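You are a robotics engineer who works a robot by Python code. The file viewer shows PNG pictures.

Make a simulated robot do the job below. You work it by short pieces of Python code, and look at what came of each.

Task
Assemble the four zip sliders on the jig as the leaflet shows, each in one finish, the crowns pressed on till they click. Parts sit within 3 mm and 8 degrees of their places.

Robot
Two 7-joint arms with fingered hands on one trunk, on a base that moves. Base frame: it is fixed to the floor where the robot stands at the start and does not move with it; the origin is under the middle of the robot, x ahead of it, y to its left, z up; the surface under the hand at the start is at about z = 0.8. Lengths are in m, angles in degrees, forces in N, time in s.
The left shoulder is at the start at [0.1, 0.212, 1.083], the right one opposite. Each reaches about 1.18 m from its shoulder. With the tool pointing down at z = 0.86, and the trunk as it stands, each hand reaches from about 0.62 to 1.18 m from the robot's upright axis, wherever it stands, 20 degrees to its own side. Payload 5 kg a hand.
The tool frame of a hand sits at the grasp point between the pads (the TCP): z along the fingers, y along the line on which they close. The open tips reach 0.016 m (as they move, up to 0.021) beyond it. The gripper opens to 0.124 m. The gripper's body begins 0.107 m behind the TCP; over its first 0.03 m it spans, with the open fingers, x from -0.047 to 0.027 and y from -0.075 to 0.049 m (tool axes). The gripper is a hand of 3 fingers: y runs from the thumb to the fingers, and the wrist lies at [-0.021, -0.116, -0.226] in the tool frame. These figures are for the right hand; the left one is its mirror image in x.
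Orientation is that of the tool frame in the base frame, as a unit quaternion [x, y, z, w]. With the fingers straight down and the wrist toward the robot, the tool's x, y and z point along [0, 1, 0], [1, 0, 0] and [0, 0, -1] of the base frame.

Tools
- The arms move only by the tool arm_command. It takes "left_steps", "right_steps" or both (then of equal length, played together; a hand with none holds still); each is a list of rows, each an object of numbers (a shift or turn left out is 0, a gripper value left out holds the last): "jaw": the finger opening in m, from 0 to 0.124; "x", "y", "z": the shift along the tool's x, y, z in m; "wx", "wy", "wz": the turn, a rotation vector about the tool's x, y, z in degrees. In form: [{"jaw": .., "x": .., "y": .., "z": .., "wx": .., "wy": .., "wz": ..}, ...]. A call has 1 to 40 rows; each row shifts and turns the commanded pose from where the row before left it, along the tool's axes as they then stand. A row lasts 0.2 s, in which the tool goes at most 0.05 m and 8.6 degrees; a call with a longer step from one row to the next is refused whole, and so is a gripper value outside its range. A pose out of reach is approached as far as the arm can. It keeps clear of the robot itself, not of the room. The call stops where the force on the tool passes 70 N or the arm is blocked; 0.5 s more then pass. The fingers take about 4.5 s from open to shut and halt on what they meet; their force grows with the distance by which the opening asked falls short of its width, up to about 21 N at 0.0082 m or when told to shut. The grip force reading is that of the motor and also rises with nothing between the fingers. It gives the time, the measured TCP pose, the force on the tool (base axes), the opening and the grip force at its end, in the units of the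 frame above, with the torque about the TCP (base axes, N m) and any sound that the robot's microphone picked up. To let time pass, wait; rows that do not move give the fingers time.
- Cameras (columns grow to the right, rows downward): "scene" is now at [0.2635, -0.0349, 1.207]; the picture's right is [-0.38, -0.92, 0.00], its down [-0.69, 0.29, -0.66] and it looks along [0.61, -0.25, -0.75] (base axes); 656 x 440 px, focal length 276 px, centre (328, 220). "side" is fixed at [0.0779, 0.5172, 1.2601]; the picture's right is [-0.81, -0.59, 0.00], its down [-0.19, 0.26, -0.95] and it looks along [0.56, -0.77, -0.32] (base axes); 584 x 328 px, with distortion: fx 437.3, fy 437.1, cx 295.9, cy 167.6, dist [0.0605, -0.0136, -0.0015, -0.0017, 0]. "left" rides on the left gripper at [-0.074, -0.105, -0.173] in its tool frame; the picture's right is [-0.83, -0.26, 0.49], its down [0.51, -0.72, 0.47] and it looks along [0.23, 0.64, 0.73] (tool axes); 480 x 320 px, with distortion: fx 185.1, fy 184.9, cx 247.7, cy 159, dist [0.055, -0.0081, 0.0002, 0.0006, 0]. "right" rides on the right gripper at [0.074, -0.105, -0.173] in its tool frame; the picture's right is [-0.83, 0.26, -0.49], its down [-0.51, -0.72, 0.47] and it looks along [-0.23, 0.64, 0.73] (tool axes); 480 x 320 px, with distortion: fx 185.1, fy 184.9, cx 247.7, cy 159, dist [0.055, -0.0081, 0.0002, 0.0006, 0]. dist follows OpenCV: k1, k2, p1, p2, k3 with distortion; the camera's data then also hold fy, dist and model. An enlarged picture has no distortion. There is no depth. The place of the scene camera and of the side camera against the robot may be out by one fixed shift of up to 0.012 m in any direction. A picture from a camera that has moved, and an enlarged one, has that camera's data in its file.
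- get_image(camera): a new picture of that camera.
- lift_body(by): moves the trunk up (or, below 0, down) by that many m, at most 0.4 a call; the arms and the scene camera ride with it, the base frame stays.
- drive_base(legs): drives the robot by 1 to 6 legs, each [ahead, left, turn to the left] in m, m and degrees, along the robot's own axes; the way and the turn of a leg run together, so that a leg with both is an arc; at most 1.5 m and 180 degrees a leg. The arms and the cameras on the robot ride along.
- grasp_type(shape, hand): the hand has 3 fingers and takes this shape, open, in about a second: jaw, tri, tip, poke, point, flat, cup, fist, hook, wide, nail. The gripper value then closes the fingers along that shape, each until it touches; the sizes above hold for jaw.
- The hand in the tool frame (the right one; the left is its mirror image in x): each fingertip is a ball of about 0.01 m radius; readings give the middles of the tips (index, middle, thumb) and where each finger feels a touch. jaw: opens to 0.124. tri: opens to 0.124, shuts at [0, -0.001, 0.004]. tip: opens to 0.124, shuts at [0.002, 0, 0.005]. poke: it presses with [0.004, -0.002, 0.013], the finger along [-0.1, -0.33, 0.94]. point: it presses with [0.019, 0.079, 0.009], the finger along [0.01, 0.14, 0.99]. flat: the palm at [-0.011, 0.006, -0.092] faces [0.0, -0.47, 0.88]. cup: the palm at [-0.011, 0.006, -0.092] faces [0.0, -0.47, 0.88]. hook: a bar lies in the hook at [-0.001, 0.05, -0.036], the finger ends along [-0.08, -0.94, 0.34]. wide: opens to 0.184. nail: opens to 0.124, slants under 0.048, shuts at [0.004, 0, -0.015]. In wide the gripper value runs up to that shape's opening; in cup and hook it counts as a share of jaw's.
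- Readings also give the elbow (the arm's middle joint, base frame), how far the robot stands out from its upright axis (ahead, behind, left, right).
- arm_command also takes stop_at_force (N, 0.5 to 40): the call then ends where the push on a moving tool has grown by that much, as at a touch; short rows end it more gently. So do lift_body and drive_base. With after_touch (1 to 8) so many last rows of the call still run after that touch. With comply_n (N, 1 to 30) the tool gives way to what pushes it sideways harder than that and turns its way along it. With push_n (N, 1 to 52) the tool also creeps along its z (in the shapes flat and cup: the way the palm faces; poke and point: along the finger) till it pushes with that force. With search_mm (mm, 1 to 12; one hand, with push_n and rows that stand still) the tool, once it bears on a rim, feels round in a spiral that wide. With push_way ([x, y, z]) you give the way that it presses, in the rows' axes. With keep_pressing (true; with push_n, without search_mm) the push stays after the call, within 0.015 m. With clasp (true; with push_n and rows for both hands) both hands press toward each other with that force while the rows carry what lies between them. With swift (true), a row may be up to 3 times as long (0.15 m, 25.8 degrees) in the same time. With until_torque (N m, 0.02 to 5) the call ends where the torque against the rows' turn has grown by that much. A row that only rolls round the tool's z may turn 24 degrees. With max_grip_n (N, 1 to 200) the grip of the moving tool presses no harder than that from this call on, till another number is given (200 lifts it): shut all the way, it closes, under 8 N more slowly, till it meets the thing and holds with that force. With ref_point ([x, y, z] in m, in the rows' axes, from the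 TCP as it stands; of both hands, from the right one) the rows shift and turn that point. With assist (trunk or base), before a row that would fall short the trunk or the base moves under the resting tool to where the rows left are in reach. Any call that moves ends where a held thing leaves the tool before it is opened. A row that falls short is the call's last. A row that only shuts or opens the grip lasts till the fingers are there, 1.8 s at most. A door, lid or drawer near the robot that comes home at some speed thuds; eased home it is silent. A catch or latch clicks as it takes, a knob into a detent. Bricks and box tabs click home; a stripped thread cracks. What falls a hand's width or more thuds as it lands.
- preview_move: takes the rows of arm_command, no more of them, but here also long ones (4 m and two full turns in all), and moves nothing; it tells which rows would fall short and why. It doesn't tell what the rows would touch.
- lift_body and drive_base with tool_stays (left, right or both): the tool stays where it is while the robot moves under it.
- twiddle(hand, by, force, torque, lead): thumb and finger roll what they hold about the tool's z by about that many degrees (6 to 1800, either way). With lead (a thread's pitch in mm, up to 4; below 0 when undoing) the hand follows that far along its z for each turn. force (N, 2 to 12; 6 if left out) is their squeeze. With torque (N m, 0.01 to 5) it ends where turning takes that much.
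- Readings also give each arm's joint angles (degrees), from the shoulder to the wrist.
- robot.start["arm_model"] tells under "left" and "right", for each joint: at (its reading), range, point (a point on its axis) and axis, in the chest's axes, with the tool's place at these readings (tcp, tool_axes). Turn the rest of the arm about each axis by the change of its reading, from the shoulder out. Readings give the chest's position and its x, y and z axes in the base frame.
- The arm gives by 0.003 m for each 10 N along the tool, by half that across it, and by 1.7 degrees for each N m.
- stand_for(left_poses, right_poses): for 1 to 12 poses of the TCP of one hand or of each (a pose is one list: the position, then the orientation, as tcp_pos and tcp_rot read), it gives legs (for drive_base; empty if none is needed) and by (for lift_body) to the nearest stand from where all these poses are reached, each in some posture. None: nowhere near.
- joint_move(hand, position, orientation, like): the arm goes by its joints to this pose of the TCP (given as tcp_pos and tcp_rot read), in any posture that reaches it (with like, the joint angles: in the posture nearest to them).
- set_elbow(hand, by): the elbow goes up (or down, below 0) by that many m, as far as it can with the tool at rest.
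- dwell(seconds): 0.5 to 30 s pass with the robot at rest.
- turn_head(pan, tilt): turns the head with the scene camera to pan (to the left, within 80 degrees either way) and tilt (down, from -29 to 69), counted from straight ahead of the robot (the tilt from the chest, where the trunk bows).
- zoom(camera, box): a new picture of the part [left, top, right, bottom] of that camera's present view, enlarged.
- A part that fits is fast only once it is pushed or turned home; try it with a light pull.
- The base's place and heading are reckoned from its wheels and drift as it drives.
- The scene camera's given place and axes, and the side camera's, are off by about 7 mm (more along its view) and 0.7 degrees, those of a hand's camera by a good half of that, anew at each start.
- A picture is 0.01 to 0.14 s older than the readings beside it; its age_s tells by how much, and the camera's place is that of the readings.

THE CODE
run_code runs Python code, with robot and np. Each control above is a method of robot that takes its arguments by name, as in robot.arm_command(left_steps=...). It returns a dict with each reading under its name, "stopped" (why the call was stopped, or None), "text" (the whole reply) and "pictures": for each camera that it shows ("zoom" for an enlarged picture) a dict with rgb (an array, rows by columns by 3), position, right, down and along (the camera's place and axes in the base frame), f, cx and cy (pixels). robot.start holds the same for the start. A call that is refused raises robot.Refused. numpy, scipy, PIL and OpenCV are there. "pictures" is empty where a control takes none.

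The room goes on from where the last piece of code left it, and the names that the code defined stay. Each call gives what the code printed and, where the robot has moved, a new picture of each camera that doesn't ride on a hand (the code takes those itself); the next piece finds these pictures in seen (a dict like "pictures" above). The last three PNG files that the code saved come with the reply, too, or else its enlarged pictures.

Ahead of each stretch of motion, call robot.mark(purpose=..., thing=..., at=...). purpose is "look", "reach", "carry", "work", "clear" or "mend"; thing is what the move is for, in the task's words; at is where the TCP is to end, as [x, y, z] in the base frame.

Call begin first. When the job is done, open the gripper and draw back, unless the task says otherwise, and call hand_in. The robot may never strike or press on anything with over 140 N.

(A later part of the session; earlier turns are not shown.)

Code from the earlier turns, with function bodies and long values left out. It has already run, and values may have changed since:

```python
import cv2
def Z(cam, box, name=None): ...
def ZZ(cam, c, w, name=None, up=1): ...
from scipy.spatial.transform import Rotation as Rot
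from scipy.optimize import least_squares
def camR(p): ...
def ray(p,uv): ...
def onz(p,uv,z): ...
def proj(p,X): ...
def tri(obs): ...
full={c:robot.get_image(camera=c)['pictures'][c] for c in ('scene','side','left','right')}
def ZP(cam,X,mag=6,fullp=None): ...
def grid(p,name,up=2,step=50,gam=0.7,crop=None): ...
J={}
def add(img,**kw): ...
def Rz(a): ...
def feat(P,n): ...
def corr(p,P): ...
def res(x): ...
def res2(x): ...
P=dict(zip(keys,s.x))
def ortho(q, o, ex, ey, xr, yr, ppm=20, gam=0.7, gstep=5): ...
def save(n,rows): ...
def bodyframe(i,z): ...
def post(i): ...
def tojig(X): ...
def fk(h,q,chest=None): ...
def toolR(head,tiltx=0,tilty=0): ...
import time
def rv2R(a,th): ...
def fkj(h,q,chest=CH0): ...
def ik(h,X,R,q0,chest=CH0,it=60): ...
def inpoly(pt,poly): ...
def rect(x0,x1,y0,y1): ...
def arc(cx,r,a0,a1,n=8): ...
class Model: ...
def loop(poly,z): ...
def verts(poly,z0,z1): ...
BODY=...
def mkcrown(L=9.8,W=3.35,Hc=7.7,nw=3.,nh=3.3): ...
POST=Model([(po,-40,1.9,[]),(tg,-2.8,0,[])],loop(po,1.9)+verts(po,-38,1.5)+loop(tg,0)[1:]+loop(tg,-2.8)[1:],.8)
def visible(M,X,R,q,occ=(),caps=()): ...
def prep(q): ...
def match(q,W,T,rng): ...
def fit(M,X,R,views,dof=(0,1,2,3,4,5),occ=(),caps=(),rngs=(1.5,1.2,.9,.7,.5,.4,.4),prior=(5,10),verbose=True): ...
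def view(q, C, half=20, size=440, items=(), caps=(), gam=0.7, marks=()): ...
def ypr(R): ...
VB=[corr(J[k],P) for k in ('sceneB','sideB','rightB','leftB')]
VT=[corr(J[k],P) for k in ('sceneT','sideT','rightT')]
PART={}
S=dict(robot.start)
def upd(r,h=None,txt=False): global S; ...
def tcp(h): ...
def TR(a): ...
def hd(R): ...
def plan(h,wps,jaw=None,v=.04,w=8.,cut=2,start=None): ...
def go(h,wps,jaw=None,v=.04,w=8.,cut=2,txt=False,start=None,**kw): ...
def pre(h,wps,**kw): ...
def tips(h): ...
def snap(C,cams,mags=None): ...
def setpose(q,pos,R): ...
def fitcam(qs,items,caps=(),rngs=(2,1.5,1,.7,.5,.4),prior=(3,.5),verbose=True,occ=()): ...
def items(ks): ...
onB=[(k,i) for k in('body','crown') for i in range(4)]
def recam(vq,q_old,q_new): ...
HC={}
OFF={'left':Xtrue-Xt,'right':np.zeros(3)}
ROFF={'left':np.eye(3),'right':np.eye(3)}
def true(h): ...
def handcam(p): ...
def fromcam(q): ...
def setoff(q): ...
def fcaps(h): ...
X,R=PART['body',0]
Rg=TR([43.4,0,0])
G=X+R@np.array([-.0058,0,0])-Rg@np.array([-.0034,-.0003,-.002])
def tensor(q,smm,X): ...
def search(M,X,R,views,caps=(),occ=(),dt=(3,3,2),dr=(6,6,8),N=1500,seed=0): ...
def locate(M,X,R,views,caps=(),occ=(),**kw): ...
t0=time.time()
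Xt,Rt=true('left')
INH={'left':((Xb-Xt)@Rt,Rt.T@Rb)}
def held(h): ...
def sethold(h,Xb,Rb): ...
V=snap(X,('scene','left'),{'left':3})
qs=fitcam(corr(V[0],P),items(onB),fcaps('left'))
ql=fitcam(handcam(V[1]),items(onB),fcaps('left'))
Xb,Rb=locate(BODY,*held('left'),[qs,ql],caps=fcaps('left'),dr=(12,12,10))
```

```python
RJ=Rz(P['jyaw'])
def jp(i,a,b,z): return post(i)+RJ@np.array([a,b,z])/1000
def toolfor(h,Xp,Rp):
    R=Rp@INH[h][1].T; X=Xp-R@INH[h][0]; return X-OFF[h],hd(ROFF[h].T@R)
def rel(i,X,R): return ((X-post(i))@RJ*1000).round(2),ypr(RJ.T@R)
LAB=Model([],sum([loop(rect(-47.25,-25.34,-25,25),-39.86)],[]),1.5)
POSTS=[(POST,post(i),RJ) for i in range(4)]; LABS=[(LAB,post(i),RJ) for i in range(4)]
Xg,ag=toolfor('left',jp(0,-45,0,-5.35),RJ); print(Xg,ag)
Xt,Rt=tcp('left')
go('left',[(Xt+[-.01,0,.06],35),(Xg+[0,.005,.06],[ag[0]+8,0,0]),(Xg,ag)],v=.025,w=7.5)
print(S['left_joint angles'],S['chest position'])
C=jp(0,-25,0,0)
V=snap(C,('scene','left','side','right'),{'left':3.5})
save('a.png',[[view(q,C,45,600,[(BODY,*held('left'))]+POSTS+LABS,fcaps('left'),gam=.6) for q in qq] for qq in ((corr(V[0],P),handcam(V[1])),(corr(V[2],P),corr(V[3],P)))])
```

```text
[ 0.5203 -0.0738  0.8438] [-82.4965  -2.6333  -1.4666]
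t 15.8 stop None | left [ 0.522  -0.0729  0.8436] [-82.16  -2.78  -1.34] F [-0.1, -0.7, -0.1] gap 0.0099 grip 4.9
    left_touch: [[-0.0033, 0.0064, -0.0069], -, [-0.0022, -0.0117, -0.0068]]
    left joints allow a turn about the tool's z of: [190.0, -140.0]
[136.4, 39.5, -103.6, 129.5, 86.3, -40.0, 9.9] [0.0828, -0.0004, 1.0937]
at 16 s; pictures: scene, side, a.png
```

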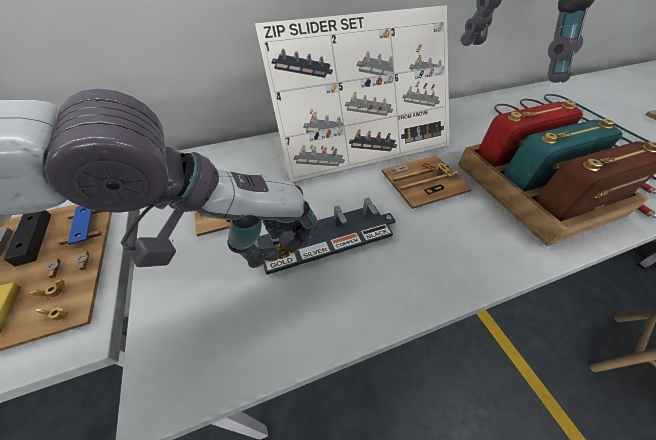

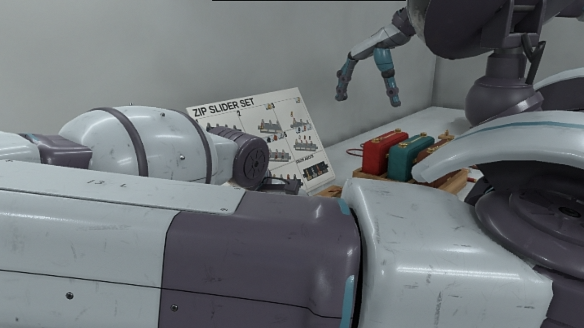

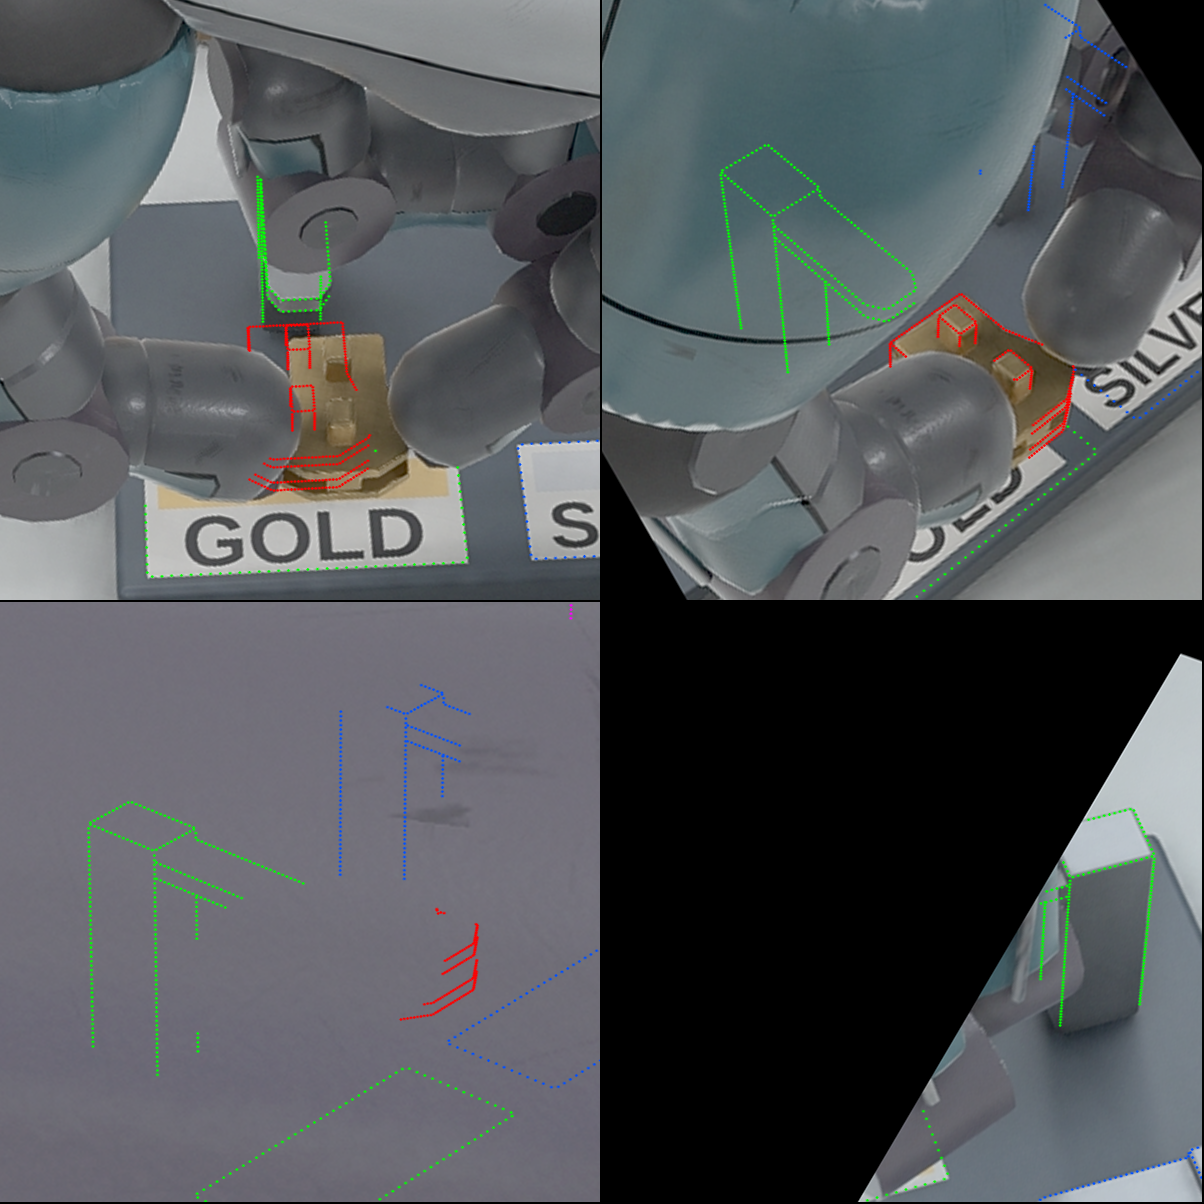

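```python
def texmodel(q,i):
    ppm=10; im=ortho(q,jp(i,0,0,-39.86),RJ[:,0],RJ[:,1],(-48.3,-24.3),(-26,26),ppm,gam=.6,gstep=0).astype(np.float32)
    g=cv2.GaussianBlur(im[...,2],(0,0),1.2); gx=cv2.Sobel(g,cv2.CV_32F,1,0);gy=cv2.Sobel(g,cv2.CV_32F,0,1)
    e=cv2.Canny(g.astype(np.uint8),30,55); ys,xs=np.nonzero(e); keep={}
    for x,y in zip(xs,ys): keep.setdefault((x//9,y//9),(x,y))
    xy=np.array(list(keep.values())); n=np.stack([gx[xy[:,1],xy[:,0]],-gy[xy[:,1],xy[:,0]]],1); n/=np.linalg.norm(n,axis=1)[:,None]
    M=Model([],[]); M.p=np.stack([-48.3+(xy[:,0]+.5)/ppm,26-(xy[:,1]+.5)/ppm,np.full(len(xy),-39.86)],1); M.t=np.stack([-n[:,1],n[:,0],0*n[:,0]],1); return M
LABS=[(texmodel(corr(J['sceneL' if i<2 else 'sceneR'],P),i),post(i),RJ) for i in range(4)]
print([len(l[0].p) for l in LABS])
def fcaps(h):
    X,R=true(h); t=np.array(S[h+'_fingertips']); out=[]; m=1 if h=='left' else -1
    for c,d,n in ((t[0],[0,.8,-.6],4),(t[2],[0,-.95,-.3],4),(t[1],[0,.3,.95],3)):
        for k in range(n): out.append((X+R@(c+[0,0,.001]+np.array(d)*.009*k),.0112+.0005*k))
    for c,r in (([0,-.052,-.045],.014),([0,-.05,-.065],.019),([0,-.045,-.085],.023),([0,-.04,-.105],.024),([.012,.015,-.048],.012),([.012,.035,-.052],.013),([-.008,.04,-.05],.012),([-.008,.038,-.07],.012),([-.008,.03,-.09],.014),([0,0,-.115],.033),([0,-.04,-.14],.035),([0,-.07,-.18],.04)):
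        out.append((X+R@(np.array(c)*[m,1,1]),r))
    return out
def loccam(qs,its,C,caps=(),dt=(8,8,5),dr=(.5,.5,.7),occ=()):
    M=Model([],[]); q=qs[0]; W=[];T=[]
    for m,X,R in its:
        v=~m.blocked(m.p,(q['position']-X)@R*1000); W.append((X-C)*1000+m.p[v]@R.T);T.append(m.t[v]@R.T)
    M.p=np.vstack(W);M.t=np.vstack(T); k=np.random.RandomState(0).permutation(len(M.p))[:1200]; M.p=M.p[k];M.t=M.t[k]
    for q in qs: prep(q)
    X,R=search(M,C,np.eye(3),qs,caps,occ,dt=dt,dr=dr)
    qs=[setpose(q,q['position']+C-X,camR(q)) for q in qs]; caps=[(c+C-X,r) for c,r in caps]
    return fitcam(qs,its,caps,rngs=(2,1.5,1,.8,.6,.5,.4),prior=(5,1.5))
def pics(cam,Cs,mag):
    fp=robot.get_image(camera=cam)['pictures'][cam]; fp['cam']=cam; f=(lambda p:handcam(p)) if cam in HC else (lambda p:corr(p,P))
    return [f(ZP(cam,C,mag,f(fp))) for C in Cs]
QL=pics('left',[jp(0,-40,0,0),jp(2,-25,0,-20)],3); QS=pics('scene',[jp(0,-30,-10,0),jp(2,-20,-30,-10)],6)
QL=loccam(QL,POSTS+LABS,jp(0,-40,-30,-40),fcaps('left'),occ=[(BODY,*held('left'))]); setoff(QL[0])
QS=fitcam(QS,POSTS+LABS,fcaps('left'),occ=[(BODY,*held('left'))])
Xb,Rb=locate(BODY,*held('left'),[QS[0],QL[0]],caps=fcaps('left'),dt=(2,2,2),dr=(4,4,4)); sethold('left',Xb,Rb); print(rel(0,Xb,Rb))
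save('a.png',[[view(q,C,hf,600,[(BODY,*held('left'))]+POSTS+LABS,fcaps('left'),gam=.6) for q,C,hf in qq] for qq in (((QS[0],Xb,30),(QL[0],Xb,30)),((QS[1],jp(2,-20,-30,-10),60),(QL[1],jp(2,-25,0,-20),60)))])
```

```text
[567, 487, 634, 662]
search [ 2.9  4.3 -1.6  0.   0.  -0.1] 0.7
cam left [783, 1939] med 0.05 [ 0.56  0.54  1.3   0.11 -0.13 -0.07]
off left [-0.884  -5.9774  1.1784] [-0.14 -0.27 -0.02]
cam scene [1325, 2208] med 0.05 [-0.4   0.45  0.13  0.05  0.04  0.  ]
search [ 0.2 -0.4 -0.9 -0.3 -0.2 -1.6] 0.562
fit n [325, 216] med 0.065 moved [ 0.3861 -0.1153 -0.3819] [ 0.7 -0.5  0.9]
in hand [ 2.7268 -5.1113  0.0876] part ypr [-2.4 -0.9  0.1]
(array([-45.16,  -4.69,  -6.37]), array([-0.3, -0.9,  0.1]))
at 16 s; pictures: a.png
```

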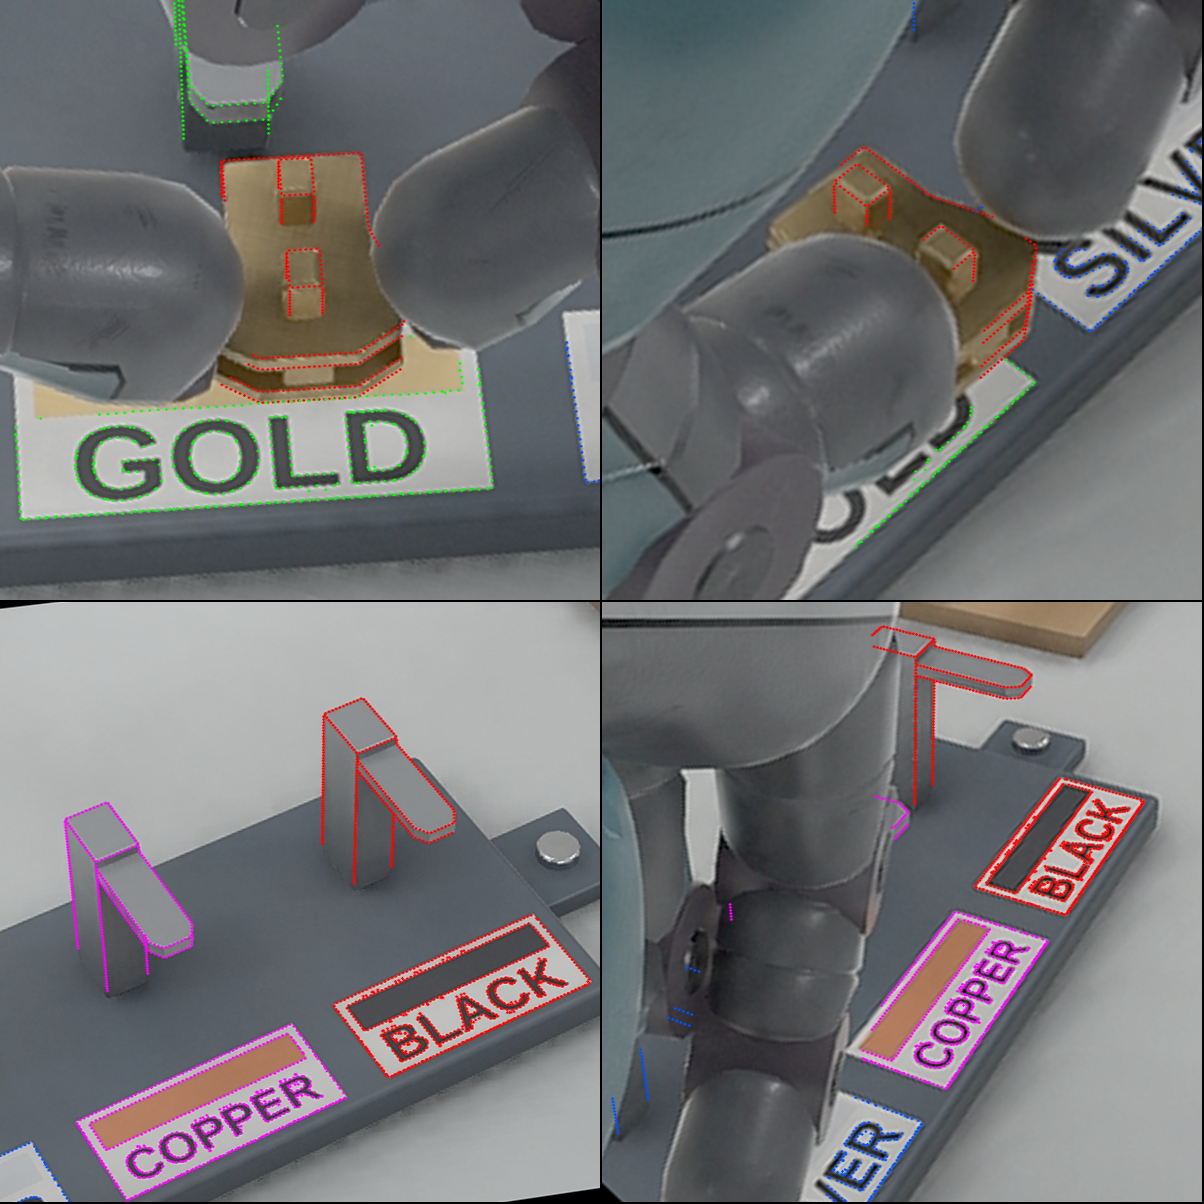

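```python
def shift(h,d,n=3,**kw):
    R=true(h)[1]; v=R.T@np.array(d); pr=np.sin(np.pi*(np.arange(n)+.5)/n); pr/=pr.sum()
    return upd(robot.arm_command(**{h+'_steps':[dict(zip('xyz',map(float,v*k))) for k in pr]},**kw),h)
def atjig(h,i,M,occ=(),show=True,dt=(2,2,2),dr=(4,4,4),cdt=(4,4,3),half=25,extra=()):
    global QL,QS
    j=2 if i<2 else 1
    Xh,Rh=held(h); oc=[(M,Xh,Rh)]+list(occ)
    sg=-1 if hd(tcp(h)[1])[0]<0 else 1
    QL=pics(h,[Xh],3)+pics(h,[jp(i,-30,sg*90,-30)],2.5); QS=pics('scene',[jp(i,-25,0,0),jp(j,-20,-30 if j==2 else 30,-10)],6)
    QL=loccam(QL,POSTS+LABS,jp(i,-40,0,-40),fcaps(h),dt=cdt,occ=oc); setoff(QL[0]); oc[0]=(M,*held(h))
    QS=fitcam(QS,POSTS+LABS,fcaps(h),occ=oc)
    vs=[QS[0],QL[0]]
    for c in extra:
        vs.append(fitcam(pics(c,[jp(i,-20,0,-5)],6 if c=='side' else 4),POSTS+LABS,fcaps(h),occ=oc)[0])
    Xb,Rb=locate(M,*held(h),vs,caps=fcaps(h),occ=occ,dt=dt,dr=dr); sethold(h,Xb,Rb); print('REL',rel(i,Xb,Rb))
    if show: save('a.png',[[view(q,Xb,half,1200//len(vs),[(M,Xb,Rb),POSTS[i]]+list(occ)+LABS,fcaps(h),gam=.6) for q in vs]])
    atjig.vs=vs
    return Xb,Rb
shift('left',jp(0,-38.7,0,-5.5)-Xb)
Xb,Rb=atjig('left',0,BODY)
```

```text
t 16.7 stop None | left [ 0.529  -0.0717  0.8467] [-82.16  -3.01  -1.36] F [0.4, 0.3, -0.2] gap 0.0099 grip 5.2
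    left_touch: [[-0.0031, 0.0058, -0.0069], -, [-0.0017, -0.0124, -0.0075]]
    left joints allow a turn about the tool's z of: [190.0, -140.0]
search [ 0.7 -2.7 -0.9 -0.6 -0.2 -0.2] 0.653
cam left [1004, 2410] med 0.05 [-0.32 -0.13  2.62 -0.18  0.13 -0.02]
off left [-0.7563 -4.4305  0.0272] [ 0.05 -0.18  0.02]
cam scene [1246, 2254] med 0.049 [-0.31  0.09  0.09  0.01  0.02  0.  ]
search [-0.5  0.1  0.8 -1.   0.1 -1. ] 0.536
fit n [312, 218] med 0.057 moved [-0.0314 -0.1424  0.0932] [-1.  -0.4  0.5]
in hand [ 2.1846 -5.1092 -0.7559] part ypr [-2.8 -1.1 -1.9]
REL (array([-38.66,  -1.73,  -3.57]), array([-0.7, -1.1, -1.9]))
at 17 s; pictures: scene, side, a.png
```

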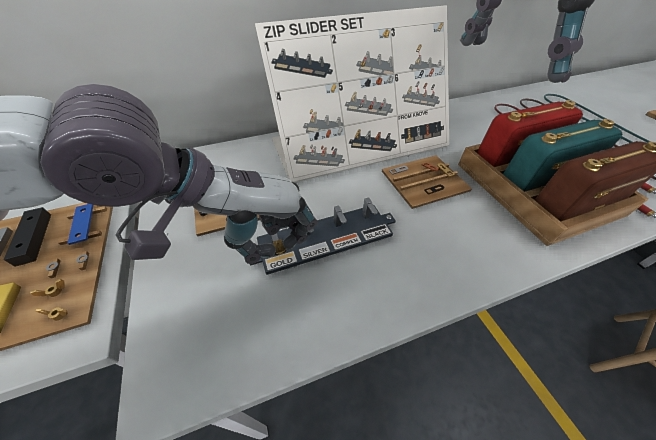

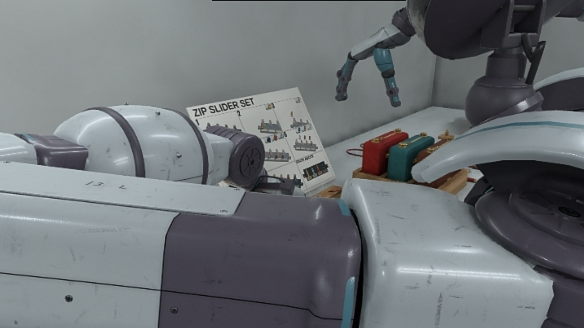

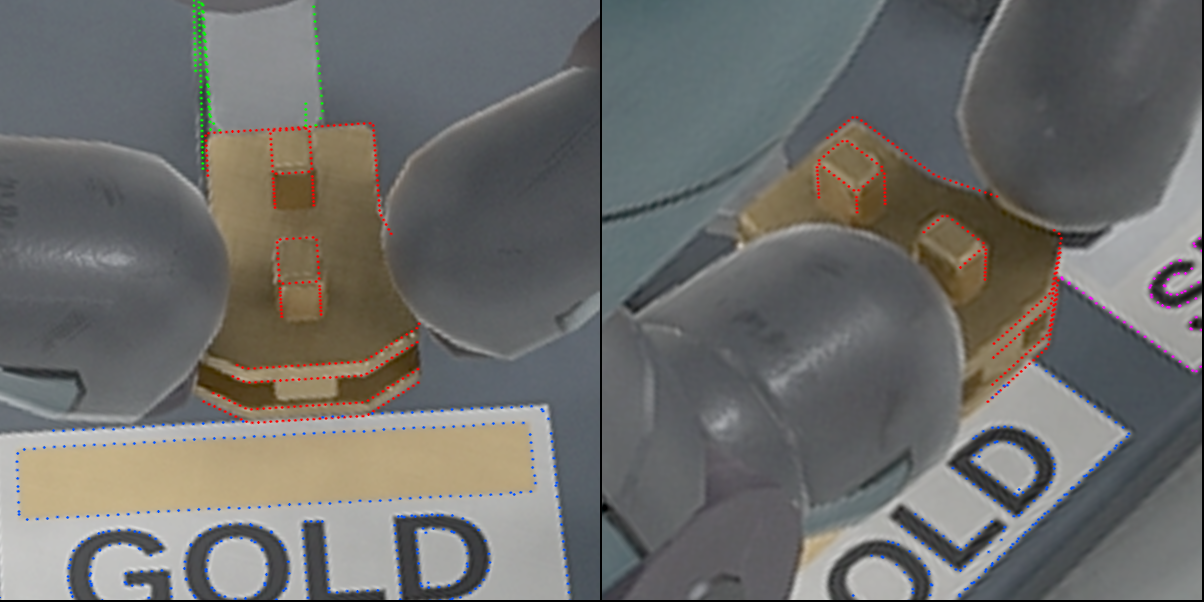

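```python
qsT,qdT,qrT=VT
h2=lambda u:np.array(u)/2
print('box corner bottom',tri([(qsT,h2((1046,278))),(qdT,h2((752,172)))]),onz(qsT,h2((1046,278)),P['z0']),onz(qsT,h2((1311,526)),P['z0']),onz(qdT,h2((1166,280)),P['z0']))
a=pics('scene',[[.56,-.60,.88]],3.3)[0]; b=pics('right',[[.56,-.58,.86]],2.2)[0]
grid(a,'a.png',up=1.5); grid(b,'b.png',up=2); BX=(a,b)
fs=dict(full['side'],cam='side'); fc=dict(full['scene'],cam='scene'); fr=dict(full['right'],cam='right')
print('leaf TL',tri([(corr(fc,P),(255,23)),(corr(fs,P),(187,107))]),'TR',tri([(corr(fc,P),(447,6)),(corr(fs,P),(298,88))]))
print('leaf BL',tri([(VB[1],h2((1008,62))),(VB[2],h2((851,573)))]),'BR',tri([(qsT,h2((943,41))),(qdT,h2((563,66)))]))
print('box top',tri([(qsT,h2((1135,73))),(qrT,h2((917,391)))]))
```

```text
box corner bottom (array([ 0.6382, -0.5364,  0.8009]), [0.06, 0.06]) [ 0.6383 -0.5365  0.8009] [ 0.5603 -0.5327  0.8009] [ 0.528  -0.5328  0.8009]
leaf TL (array([ 0.871 , -0.1509,  1.0673]), [0.25, 0.25]) TR (array([ 0.8547, -0.5686,  1.064 ]), [1.04, 1.04])
leaf BL (array([ 0.7251, -0.1456,  0.804 ]), [0.31, 0.31]) BR (array([ 0.7102, -0.5676,  0.8034]), [0.14, 0.14])
box top (array([ 0.6394, -0.538 ,  0.8475]), [0.38, 0.38])
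at 17 s; pictures: a.png, b.png
```

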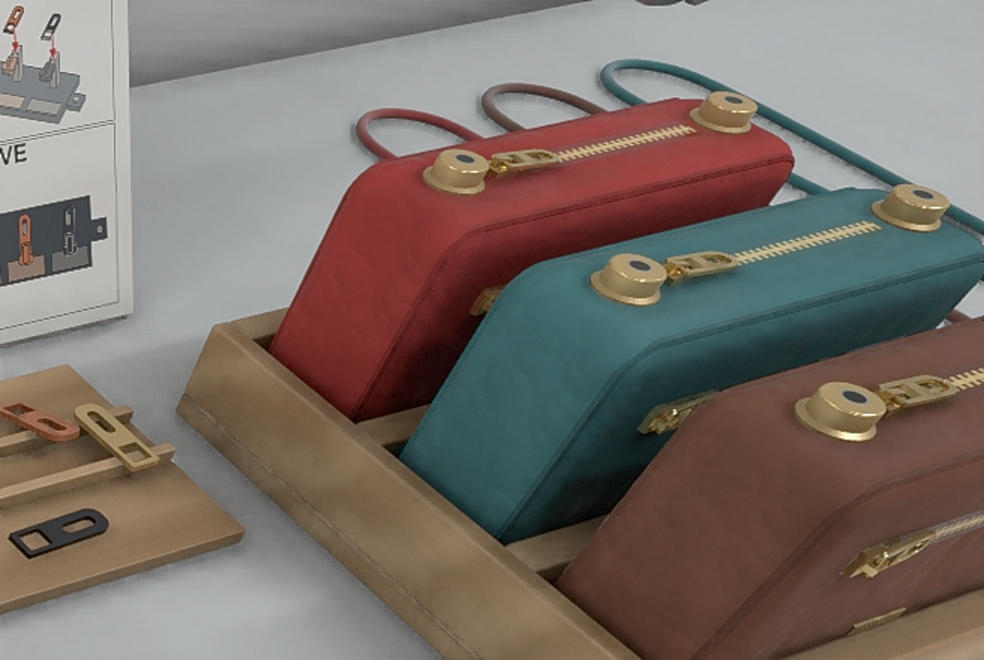

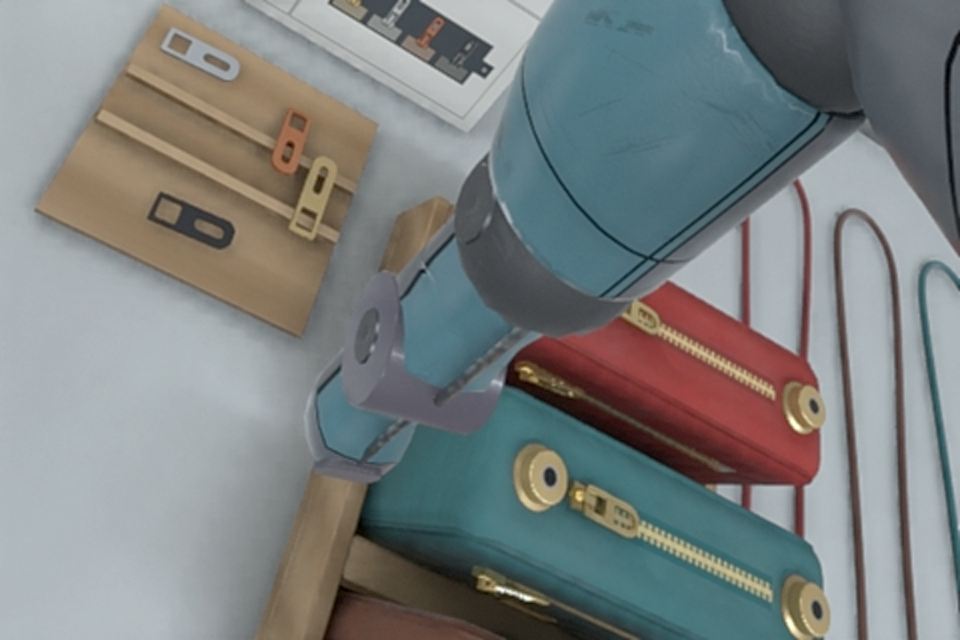

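```python
print('knob',tri([(BX[0],np.array((638,266))/1.5),(BX[1],np.array((550,477))/2)]))
print('bag foot',onz(BX[0],np.array((400,462))/1.5,.848),onz(BX[0],np.array((270,350))/1.5,.848))
wp=[([.585,-.425,1.0],70),([.602,-.45,.93],91),([.602,-.46,.87],91)]
pre('right',wp,jaw=.013,v=.02,w=7.5)
def sim(h,wps,**kw):
    plan(h,wps,**kw); q=np.array(S[h+'_joint angles']); ch=(np.array(S['chest position']),np.array(S['chest axes']).T)
    for k,x in enumerate(plan.Q):
        q,e,m,pts=ik(h,x[:3],TR(x[3:]),q,ch,it=14)
        if k%4==0 or k==len(plan.Q)-1: print(k,round(e,4),round(m),q.round(),pts[3],pts[5])
sim('right',wp,v=.02,w=7.5)
```

```text
knob (array([ 0.5099, -0.5677,  0.9464]), [0.43, 0.43])
bag foot [ 0.5331 -0.5429  0.848 ] [ 0.6148 -0.5485  0.848 ]
19 every row is in reach
right fingertips at the last pose, as now bent (base frame): [[0.592, -0.389, 0.866], [0.617, -0.388, 0.866], [0.603, -0.532, 0.868]]
0 0.0 16 [ 63. 114.  -7. 128. 100. -61.  34.] [ 0.0458 -0.6515  1.2672] [ 0.4375 -0.4481  1.3058]
4 0.0 22 [ 67. 102. -11. 122. 109. -64.   1.] [ 0.0811 -0.681   1.1821] [ 0.4735 -0.4973  1.2746]
8 0.0 30 [ 68.  82.  -6. 114. 111. -84. -27.] [ 0.1681 -0.685   1.0386] [ 0.5346 -0.535   1.2374]
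12 0.0 20 [ 77.  75. -19. 104. 116. -95. -54.] [ 0.2155 -0.6702  0.9988] [ 0.6047 -0.5589  1.1789]
16 0.0 23 [ 77.  76. -28. 101. 117. -92. -68.] [ 0.2069 -0.6731  1.0038] [ 0.6253 -0.573   1.1097]
18 0.0 25 [ 77.  77. -31. 101. 118. -90. -69.] [ 0.2024 -0.6749  1.0085] [ 0.6253 -0.5753  1.0955]
at 17 s; pictures: scene, side
```

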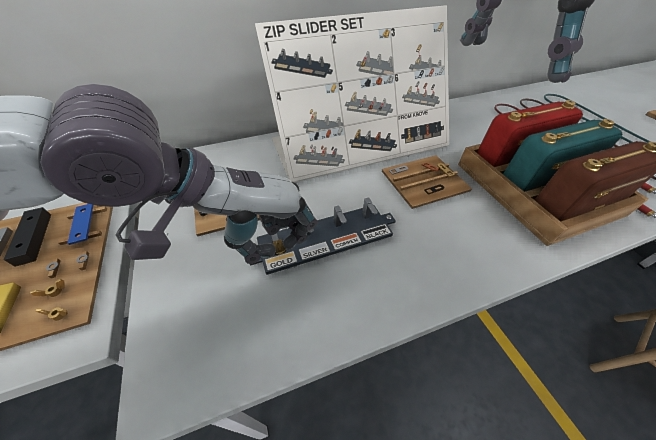

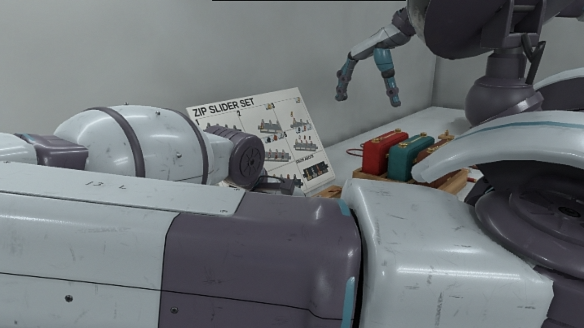

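```python
robot.mark(purpose='reach',thing='gold pull tab',at=[.606,-.472,.815])
upd(robot.grasp_type(shape='nail',hand='right'))
wp=[([.585,-.425,1.0],70),([.607,-.45,.94],91),([.609,-.462,.885],91)]
go('right',wp,jaw=.014,v=.02,w=7.5)
print(S['right_joint angles'],S['right_elbow'],S['right_fingertips'],S['left_tcp_pos'],S['chest position'])
p=robot.get_image(camera='right')['pictures']['right']; grid(p,'b.png')
```

```text
t 21.8 stop None | right [ 0.6092 -0.4612  0.8852] [91.03 -0.23 -0.12] F [0.2, -0.1, 0.8] gap 0.0151 grip 0.0
    left_touch: [[-0.0036, 0.0065, -0.0069], -, [-0.0017, -0.0116, -0.0064]]
    right joints allow a turn about the tool's z of: [80.0, -110.0]
[70.6, 70.5, -16.6, 100.2, 112.7, -97.9, -65.6] [0.2221, -0.662, 0.9598] [[0.0048, 0.0167, -0.0141], [-0.0127, -0.0038, -0.0566], [0.0028, -0.0173, -0.0172]] [0.5289, -0.0716, 0.8463] [0.0836, -0.0004, 1.0918]
at 22 s; pictures: scene, side, b.png
```

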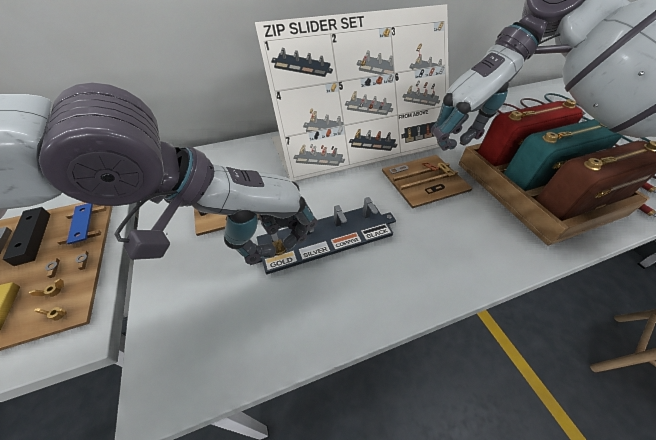

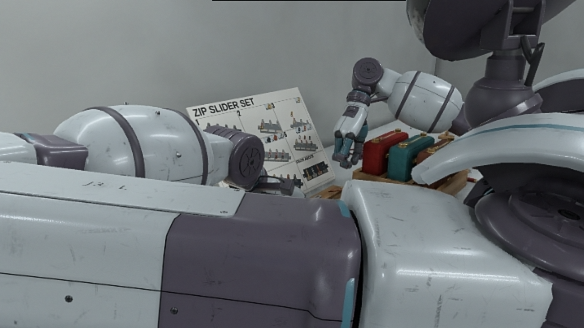

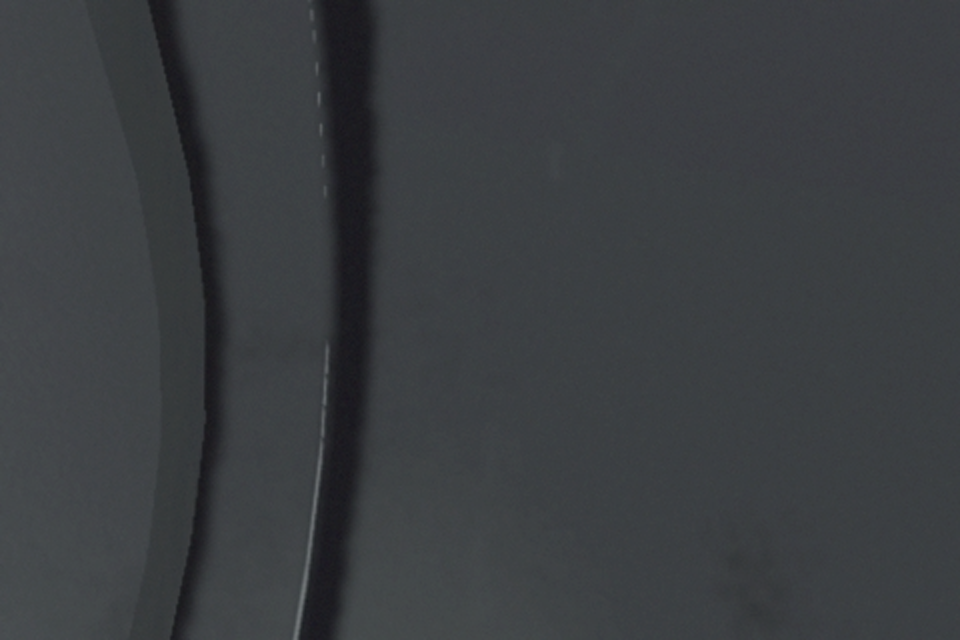

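```python
upd(robot.set_elbow(hand='right',by=0.25),'right')
print(S['right_joint angles'],S['right_elbow'],S['right_fingertips'],S['left_tcp_pos'],S['chest position'])
p=robot.get_image(camera='right')['pictures']['right']; grid(p,'b.png')
```

```text
t 26.5 stop None | right [ 0.6088 -0.4611  0.8849] [90.92 -0.23 -0.23] F [-0.3, -1.1, 0.3] gap 0.0151 grip 0.1
    left_touch: [[-0.0034, 0.0058, -0.0062], -, [-0.0019, -0.0121, -0.0066]]
    right hand out of reach, approached as far as the arm can: row 1
[170.2, 79.1, -136.5, 100.2, 133.4, -76.3, -79.4] [0.1987, -0.6791, 1.143] [[0.0048, 0.0167, -0.0141], [-0.0127, -0.0038, -0.0566], [0.0028, -0.0173, -0.0172]] [0.5288, -0.0715, 0.8465] [0.0834, -0.0003, 1.092]
at 27 s; pictures: scene, side, b.png
```

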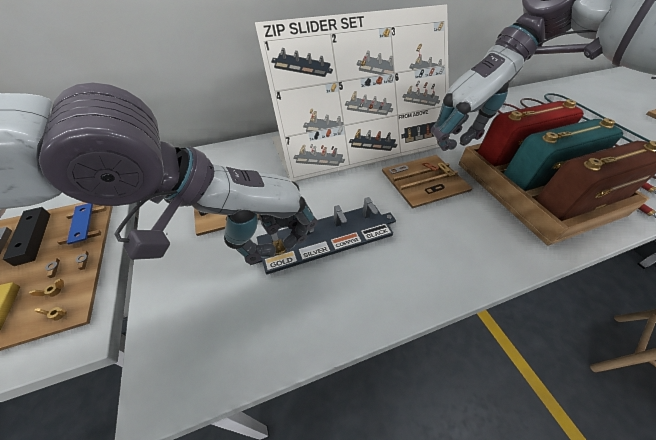

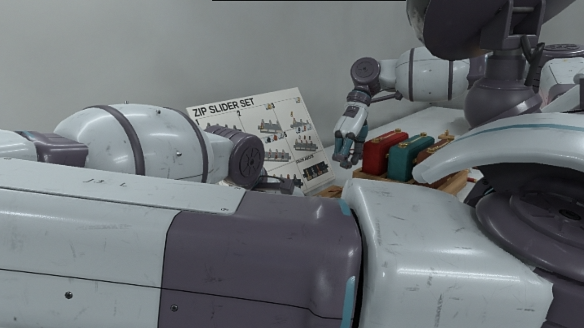

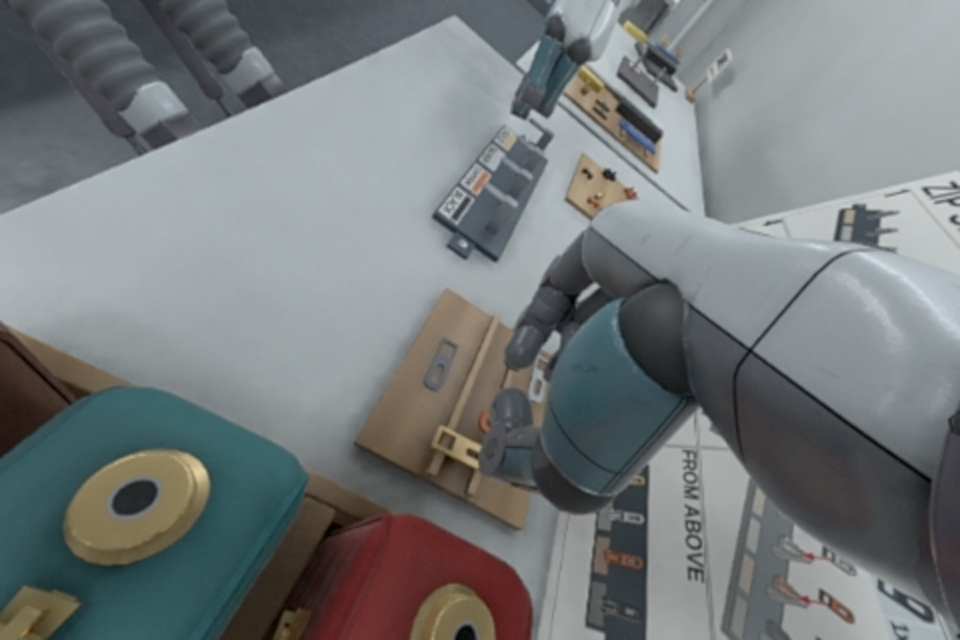

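```python
def fitcam(qs,items,caps=(),rngs=(2,1.5,1,.7,.5,.4,.35),prior=(3,.5),verbose=True,occ=()):
    single=isinstance(qs,dict)
    if single: qs=[qs]
    for q in qs: prep(q)
    p0=qs[0]['position'].copy();R0=camR(qs[0]); x=np.zeros(6)
    ap=lambda q,x:setpose(q,p0+R0@x[:3]/1000,R0@Rot.from_rotvec(np.radians(x[3:])).as_matrix())
    WT=[]
    for q in qs:
        W=[];T=[]
        for M,X,R in items:
            v=visible(M,X,R,q,[o for o in occ if o[1] is not X],caps); W.append(X+M.p[v]@R.T/1000);T.append(M.t[v]@R.T)
        if sum(map(len,W))>3: WT.append((q,np.vstack(W),np.vstack(T)))
    for rng in rngs:
        D=[(q,W)+match(ap(q,x),W,T,rng) for q,W,T in WT]
        f=lambda x:np.concatenate([((proj(ap(q,x),W)-u)*n).sum(1)*w for q,W,u,n,w in D]+[np.tile(np.concatenate([x[:3]/prior[0],x[3:]/prior[1]])*.05,30)])
        s=least_squares(f,x,loss='cauchy',f_scale=max(.1,rng*.3)); x=s.x
    if verbose: print('cam',qs[0]['cam'],[len(d[1]) for d in D],'med',round(float(np.median(np.abs(s.fun[:-180]))),3),x.round(2))
    out=[ap(q,x) for q in qs]
    return out[0] if single else out
def loccam(qs,its,C,caps=(),dt=(8,8,5),dr=(0,0,0),occ=()):
    M=Model([],[]); q=qs[0]; W=[];T=[]
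    for m,X,R in its:
        v=~m.blocked(m.p,(q['position']-X)@R*1000); W.append((X-C)*1000+m.p[v]@R.T);T.append(m.t[v]@R.T)
    M.p=np.vstack(W);M.t=np.vstack(T); k=np.random.RandomState(0).permutation(len(M.p))[:1200]; M.p=M.p[k];M.t=M.t[k]
    for q in qs: prep(q)
    X,R=search(M,C,np.eye(3),qs,caps,occ,dt=dt,dr=dr,N=700)
    qs=[setpose(q,q['position']+C-X,camR(q)) for q in qs]
    if q['cam']==loccam.h: caps=[(c+C-X,r) for c,r in caps]
    return fitcam(qs,its,caps,rngs=(1.5,1.2,1,.8,.6,.5,.4,.35),prior=(4,.7),occ=occ)
loccam.h='left'
QR=loccam(pics('right',[jp(0,-20,0,0)],8)+pics('right',[jp(2,-15,-10,-20)],3.5),POSTS+LABS,jp(1,0,0,0),fcaps('left'),occ=POSTS)
QS=loccam(pics('scene',[jp(0,-25,0,0),jp(2,-20,-30,-10)],6),POSTS+LABS,jp(1,0,0,0),fcaps('left'),dt=(3,3,3))
QL=loccam(pics('left',[held('left')[0]],3)+pics('left',[jp(0,-30,-90,-30)],2.5),POSTS+LABS,jp(1,0,0,0),fcaps('left'),dt=(3,3,3)); setoff(QL[0])
vs=[QS[0],QL[0],QR[0]]
for vv in (vs[:2],vs):
    Xb,Rb=locate(BODY,*held('left'),vv,caps=fcaps('left'),dt=(2,2,2),dr=(4,4,4)); print(rel(0,Xb,Rb))
sethold('left',Xb,Rb)
save('a.png',[[view(q,Xb+[.008,0,.004],22,440,it,fcaps('left'),gam=.55) for q in vs] for it in ([(BODY,Xb,Rb),POSTS[0]]+LABS,[])])
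```

```text
search [3.3 1.3 0.7 0.  0.  0. ] 0.532
cam right [1445, 3458] med 0.05 [ 0.93  0.63  0.67  0.1  -0.25  0.3 ]
search [-0.  -0.1 -0.   0.   0.   0. ] 0.795
cam scene [1302, 2251] med 0.049 [-0.22 -0.12  0.15 -0.01  0.02 -0.  ]
search [ 0.  -0.3 -1.   0.   0.   0. ] 0.632
cam left [1007, 2396] med 0.05 [ 0.9   0.71  0.87  0.13 -0.17  0.03]
off left [-0.6101 -4.4881  0.1107] [-0.12 -0.31  0.02]
search [-0.3  0.  -0.6 -2.   0.5  1.7] 0.54
fit n [290, 206] med 0.054 moved [-0.2448  0.1132  0.2582] [0.5 0.2 0.3]
(array([-39.21,  -1.48,  -4.02]), array([ 1.2, -0.5, -3.3]))
search [ 0.1 -0.3 -0.9 -1.9  0.2  1.6] 0.589
fit n [289, 199, 169] med 0.074 moved [-0.0243 -0.1068 -0.038 ] [0.2 0.2 0.2]
(array([-38.68,  -1.97,  -4.62]), array([ 1.1, -0.7, -3.6]))
in hand [ 2.1821 -4.7676  0.2071] part ypr [-1.  -0.7 -3.6]
at 27 s; pictures: a.png
```

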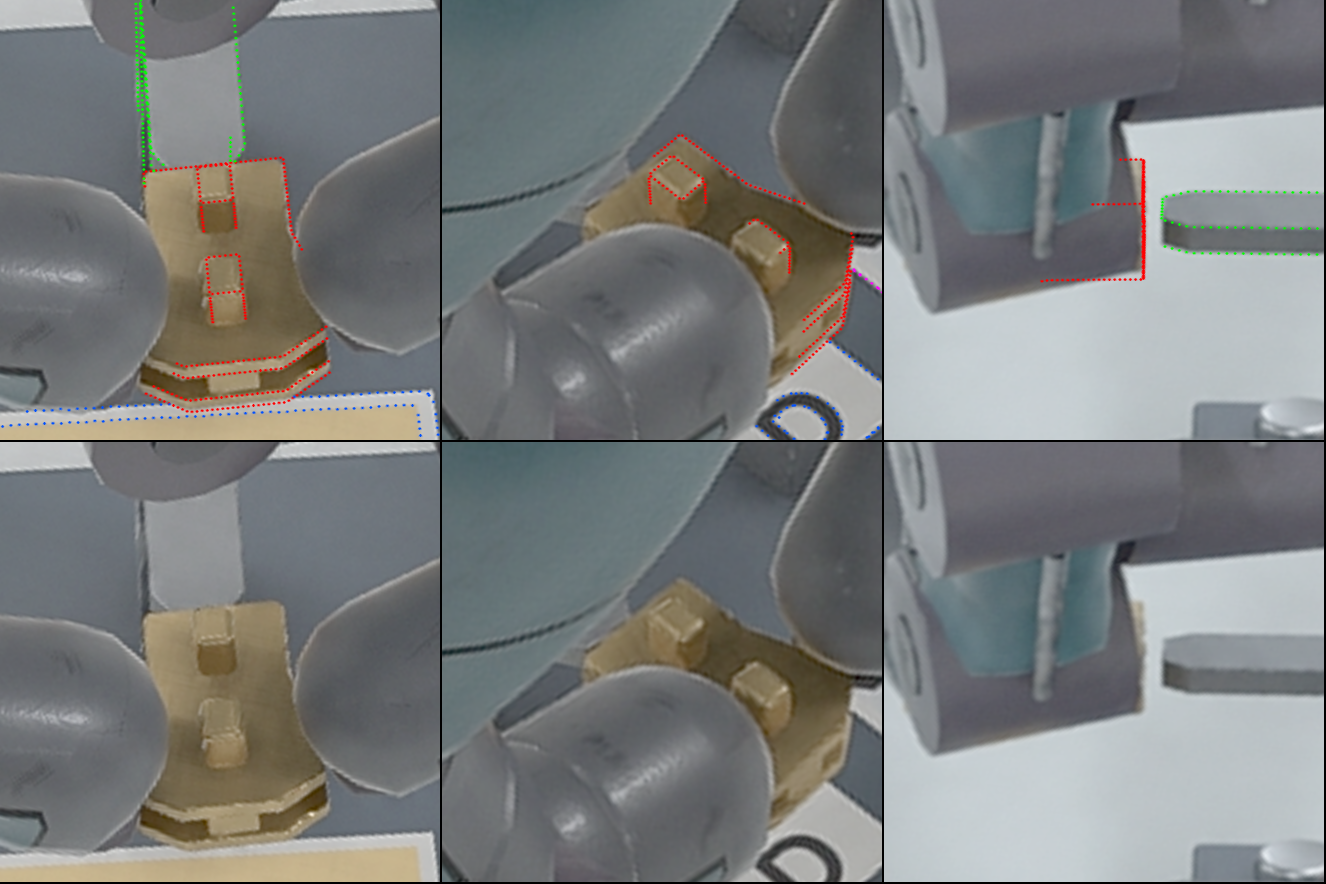

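```python
Xb=jp(0,-39.0,-1.55,-3.95); sethold('left',Xb,Rb)
def place(h,Xp,Rp,n=3,**kw):
    X,R=true(h); R2=Rp@INH[h][1].T; rv=Rot.from_matrix(R.T@R2).as_rotvec(); X0=held(h)[0]
    pr=np.sin(np.pi*(np.arange(n)+.5)/n); pr=np.cumsum(pr/pr.sum()); rows=[]; R0=R
    for k in pr:
        Rk=R0@Rot.from_rotvec(rv*k).as_matrix(); Xk=X0+(Xp-X0)*k-Rk@INH[h][0]
        rows.append(dict(zip(('x','y','z','wx','wy','wz'),map(float,np.concatenate([R.T@(Xk-X),np.degrees(Rot.from_matrix(R.T@Rk).as_rotvec())]))))); X,R=Xk,Rk
    return upd(robot.arm_command(**{h+'_steps':rows},**kw),h)
def atjig(h,i,M,occ=(),dt=(2,2,2),dr=(4,4,4),cdt=(4,4,3),half=22,extra=(),use=2,raw=False,off=(0,0,0)):
    global QL,QS
    loccam.h=h; j=2 if i<2 else 1
    sg=-1 if hd(tcp(h)[1])[0]<0 else 1
    oc=[(M,*held(h))]+list(occ)
    QL=loccam(pics(h,[held(h)[0]],3)+pics(h,[jp(i,-30,sg*70,-30)],2.3),POSTS+LABS,jp(i,-40,0,-40),fcaps(h),dt=cdt,occ=oc); setoff(QL[0]); oc[0]=(M,*held(h))
    QS=loccam(pics('scene',[jp(i,-25,0,0),jp(j,-20,-30 if j==2 else 30,-10)],6),POSTS+LABS,jp(i,0,0,0),fcaps(h),dt=(3,3,3),occ=oc)
    vs=[QS[0],QL[0]]
    for c in extra:
        vs.append(loccam(pics(c,[jp(i,-20,0,0)],8)+pics(c,[jp(1,-15,-30,-20)],3.5),POSTS+LABS,jp(1,0,0,0),fcaps(h),occ=POSTS)[0])
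    Xb,Rb=locate(M,*held(h),vs[:use],caps=fcaps(h),occ=occ,dt=dt,dr=dr); sethold(h,Xb,Rb); print('REL',rel(i,Xb,Rb))
    save('a.png',[[view(q,Xb+np.array(off)/1000,half,min(550,1320//len(vs)),it,fcaps(h),gam=.55) for q in vs] for it in [[(M,Xb,Rb),POSTS[i]]+list(occ)+LABS,[]][:1+raw]])
    atjig.vs=vs
    return Xb,Rb
robot.mark(purpose='carry',thing='gold slider body',at=[.546,-.072,.845])
place('left',jp(0,-38,0,-5.35),RJ)
Xb,Rb=atjig('left',0,BODY,extra=('right',),raw=True,off=(8,0,4))
```

```text
in hand [ 1.9233 -5.206  -0.4837] part ypr [-1.  -0.7 -3.6]
t 27.4 stop None | left [ 0.5306 -0.0699  0.8412] [-83.24   0.44  -1.58] F [-0.5, -0.3, -0.7] gap 0.0092 grip 5.5
    left_touch: [[-0.0033, 0.0055, -0.0062], -, [-0.0024, -0.0122, -0.0062]]
    left joints allow a turn about the tool's z of: [190.0, -160.0]
search [ 0.7  0.2 -2.4  0.   0.  -0. ] 0.641
cam left [853, 2436] med 0.05 [-0.62 -0.23 -0.15 -0.04  0.13 -0.01]
off left [-1.3021 -4.6364  2.7055] [-0.03 -0.2  -0.02]
search [-0.  -0.1  0.   0.   0.   0. ] 0.771
cam scene [1266, 2243] med 0.049 [-0.16 -0.04 -0.02 -0.01  0.01 -0.01]
search [3.3 1.5 0.5 0.  0.  0. ] 0.526
cam right [1440, 3458] med 0.05 [ 1.08  0.69  0.76  0.11 -0.28  0.34]
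search [ 0.3 -0.2 -0.8  0.5 -0.1 -0.7] 0.551
fit n [312, 194] med 0.061 moved [ 0.3774 -0.005  -0.185 ] [ 0.8 -1.1  0.1]
in hand [ 2.6055 -4.9474  0.4873] part ypr [-2.8 -1.   1. ]
REL (array([-37.15,  -0.24,  -7.35]), array([-0.6, -1. ,  1. ]))
at 27 s; pictures: scene, side, a.png
```

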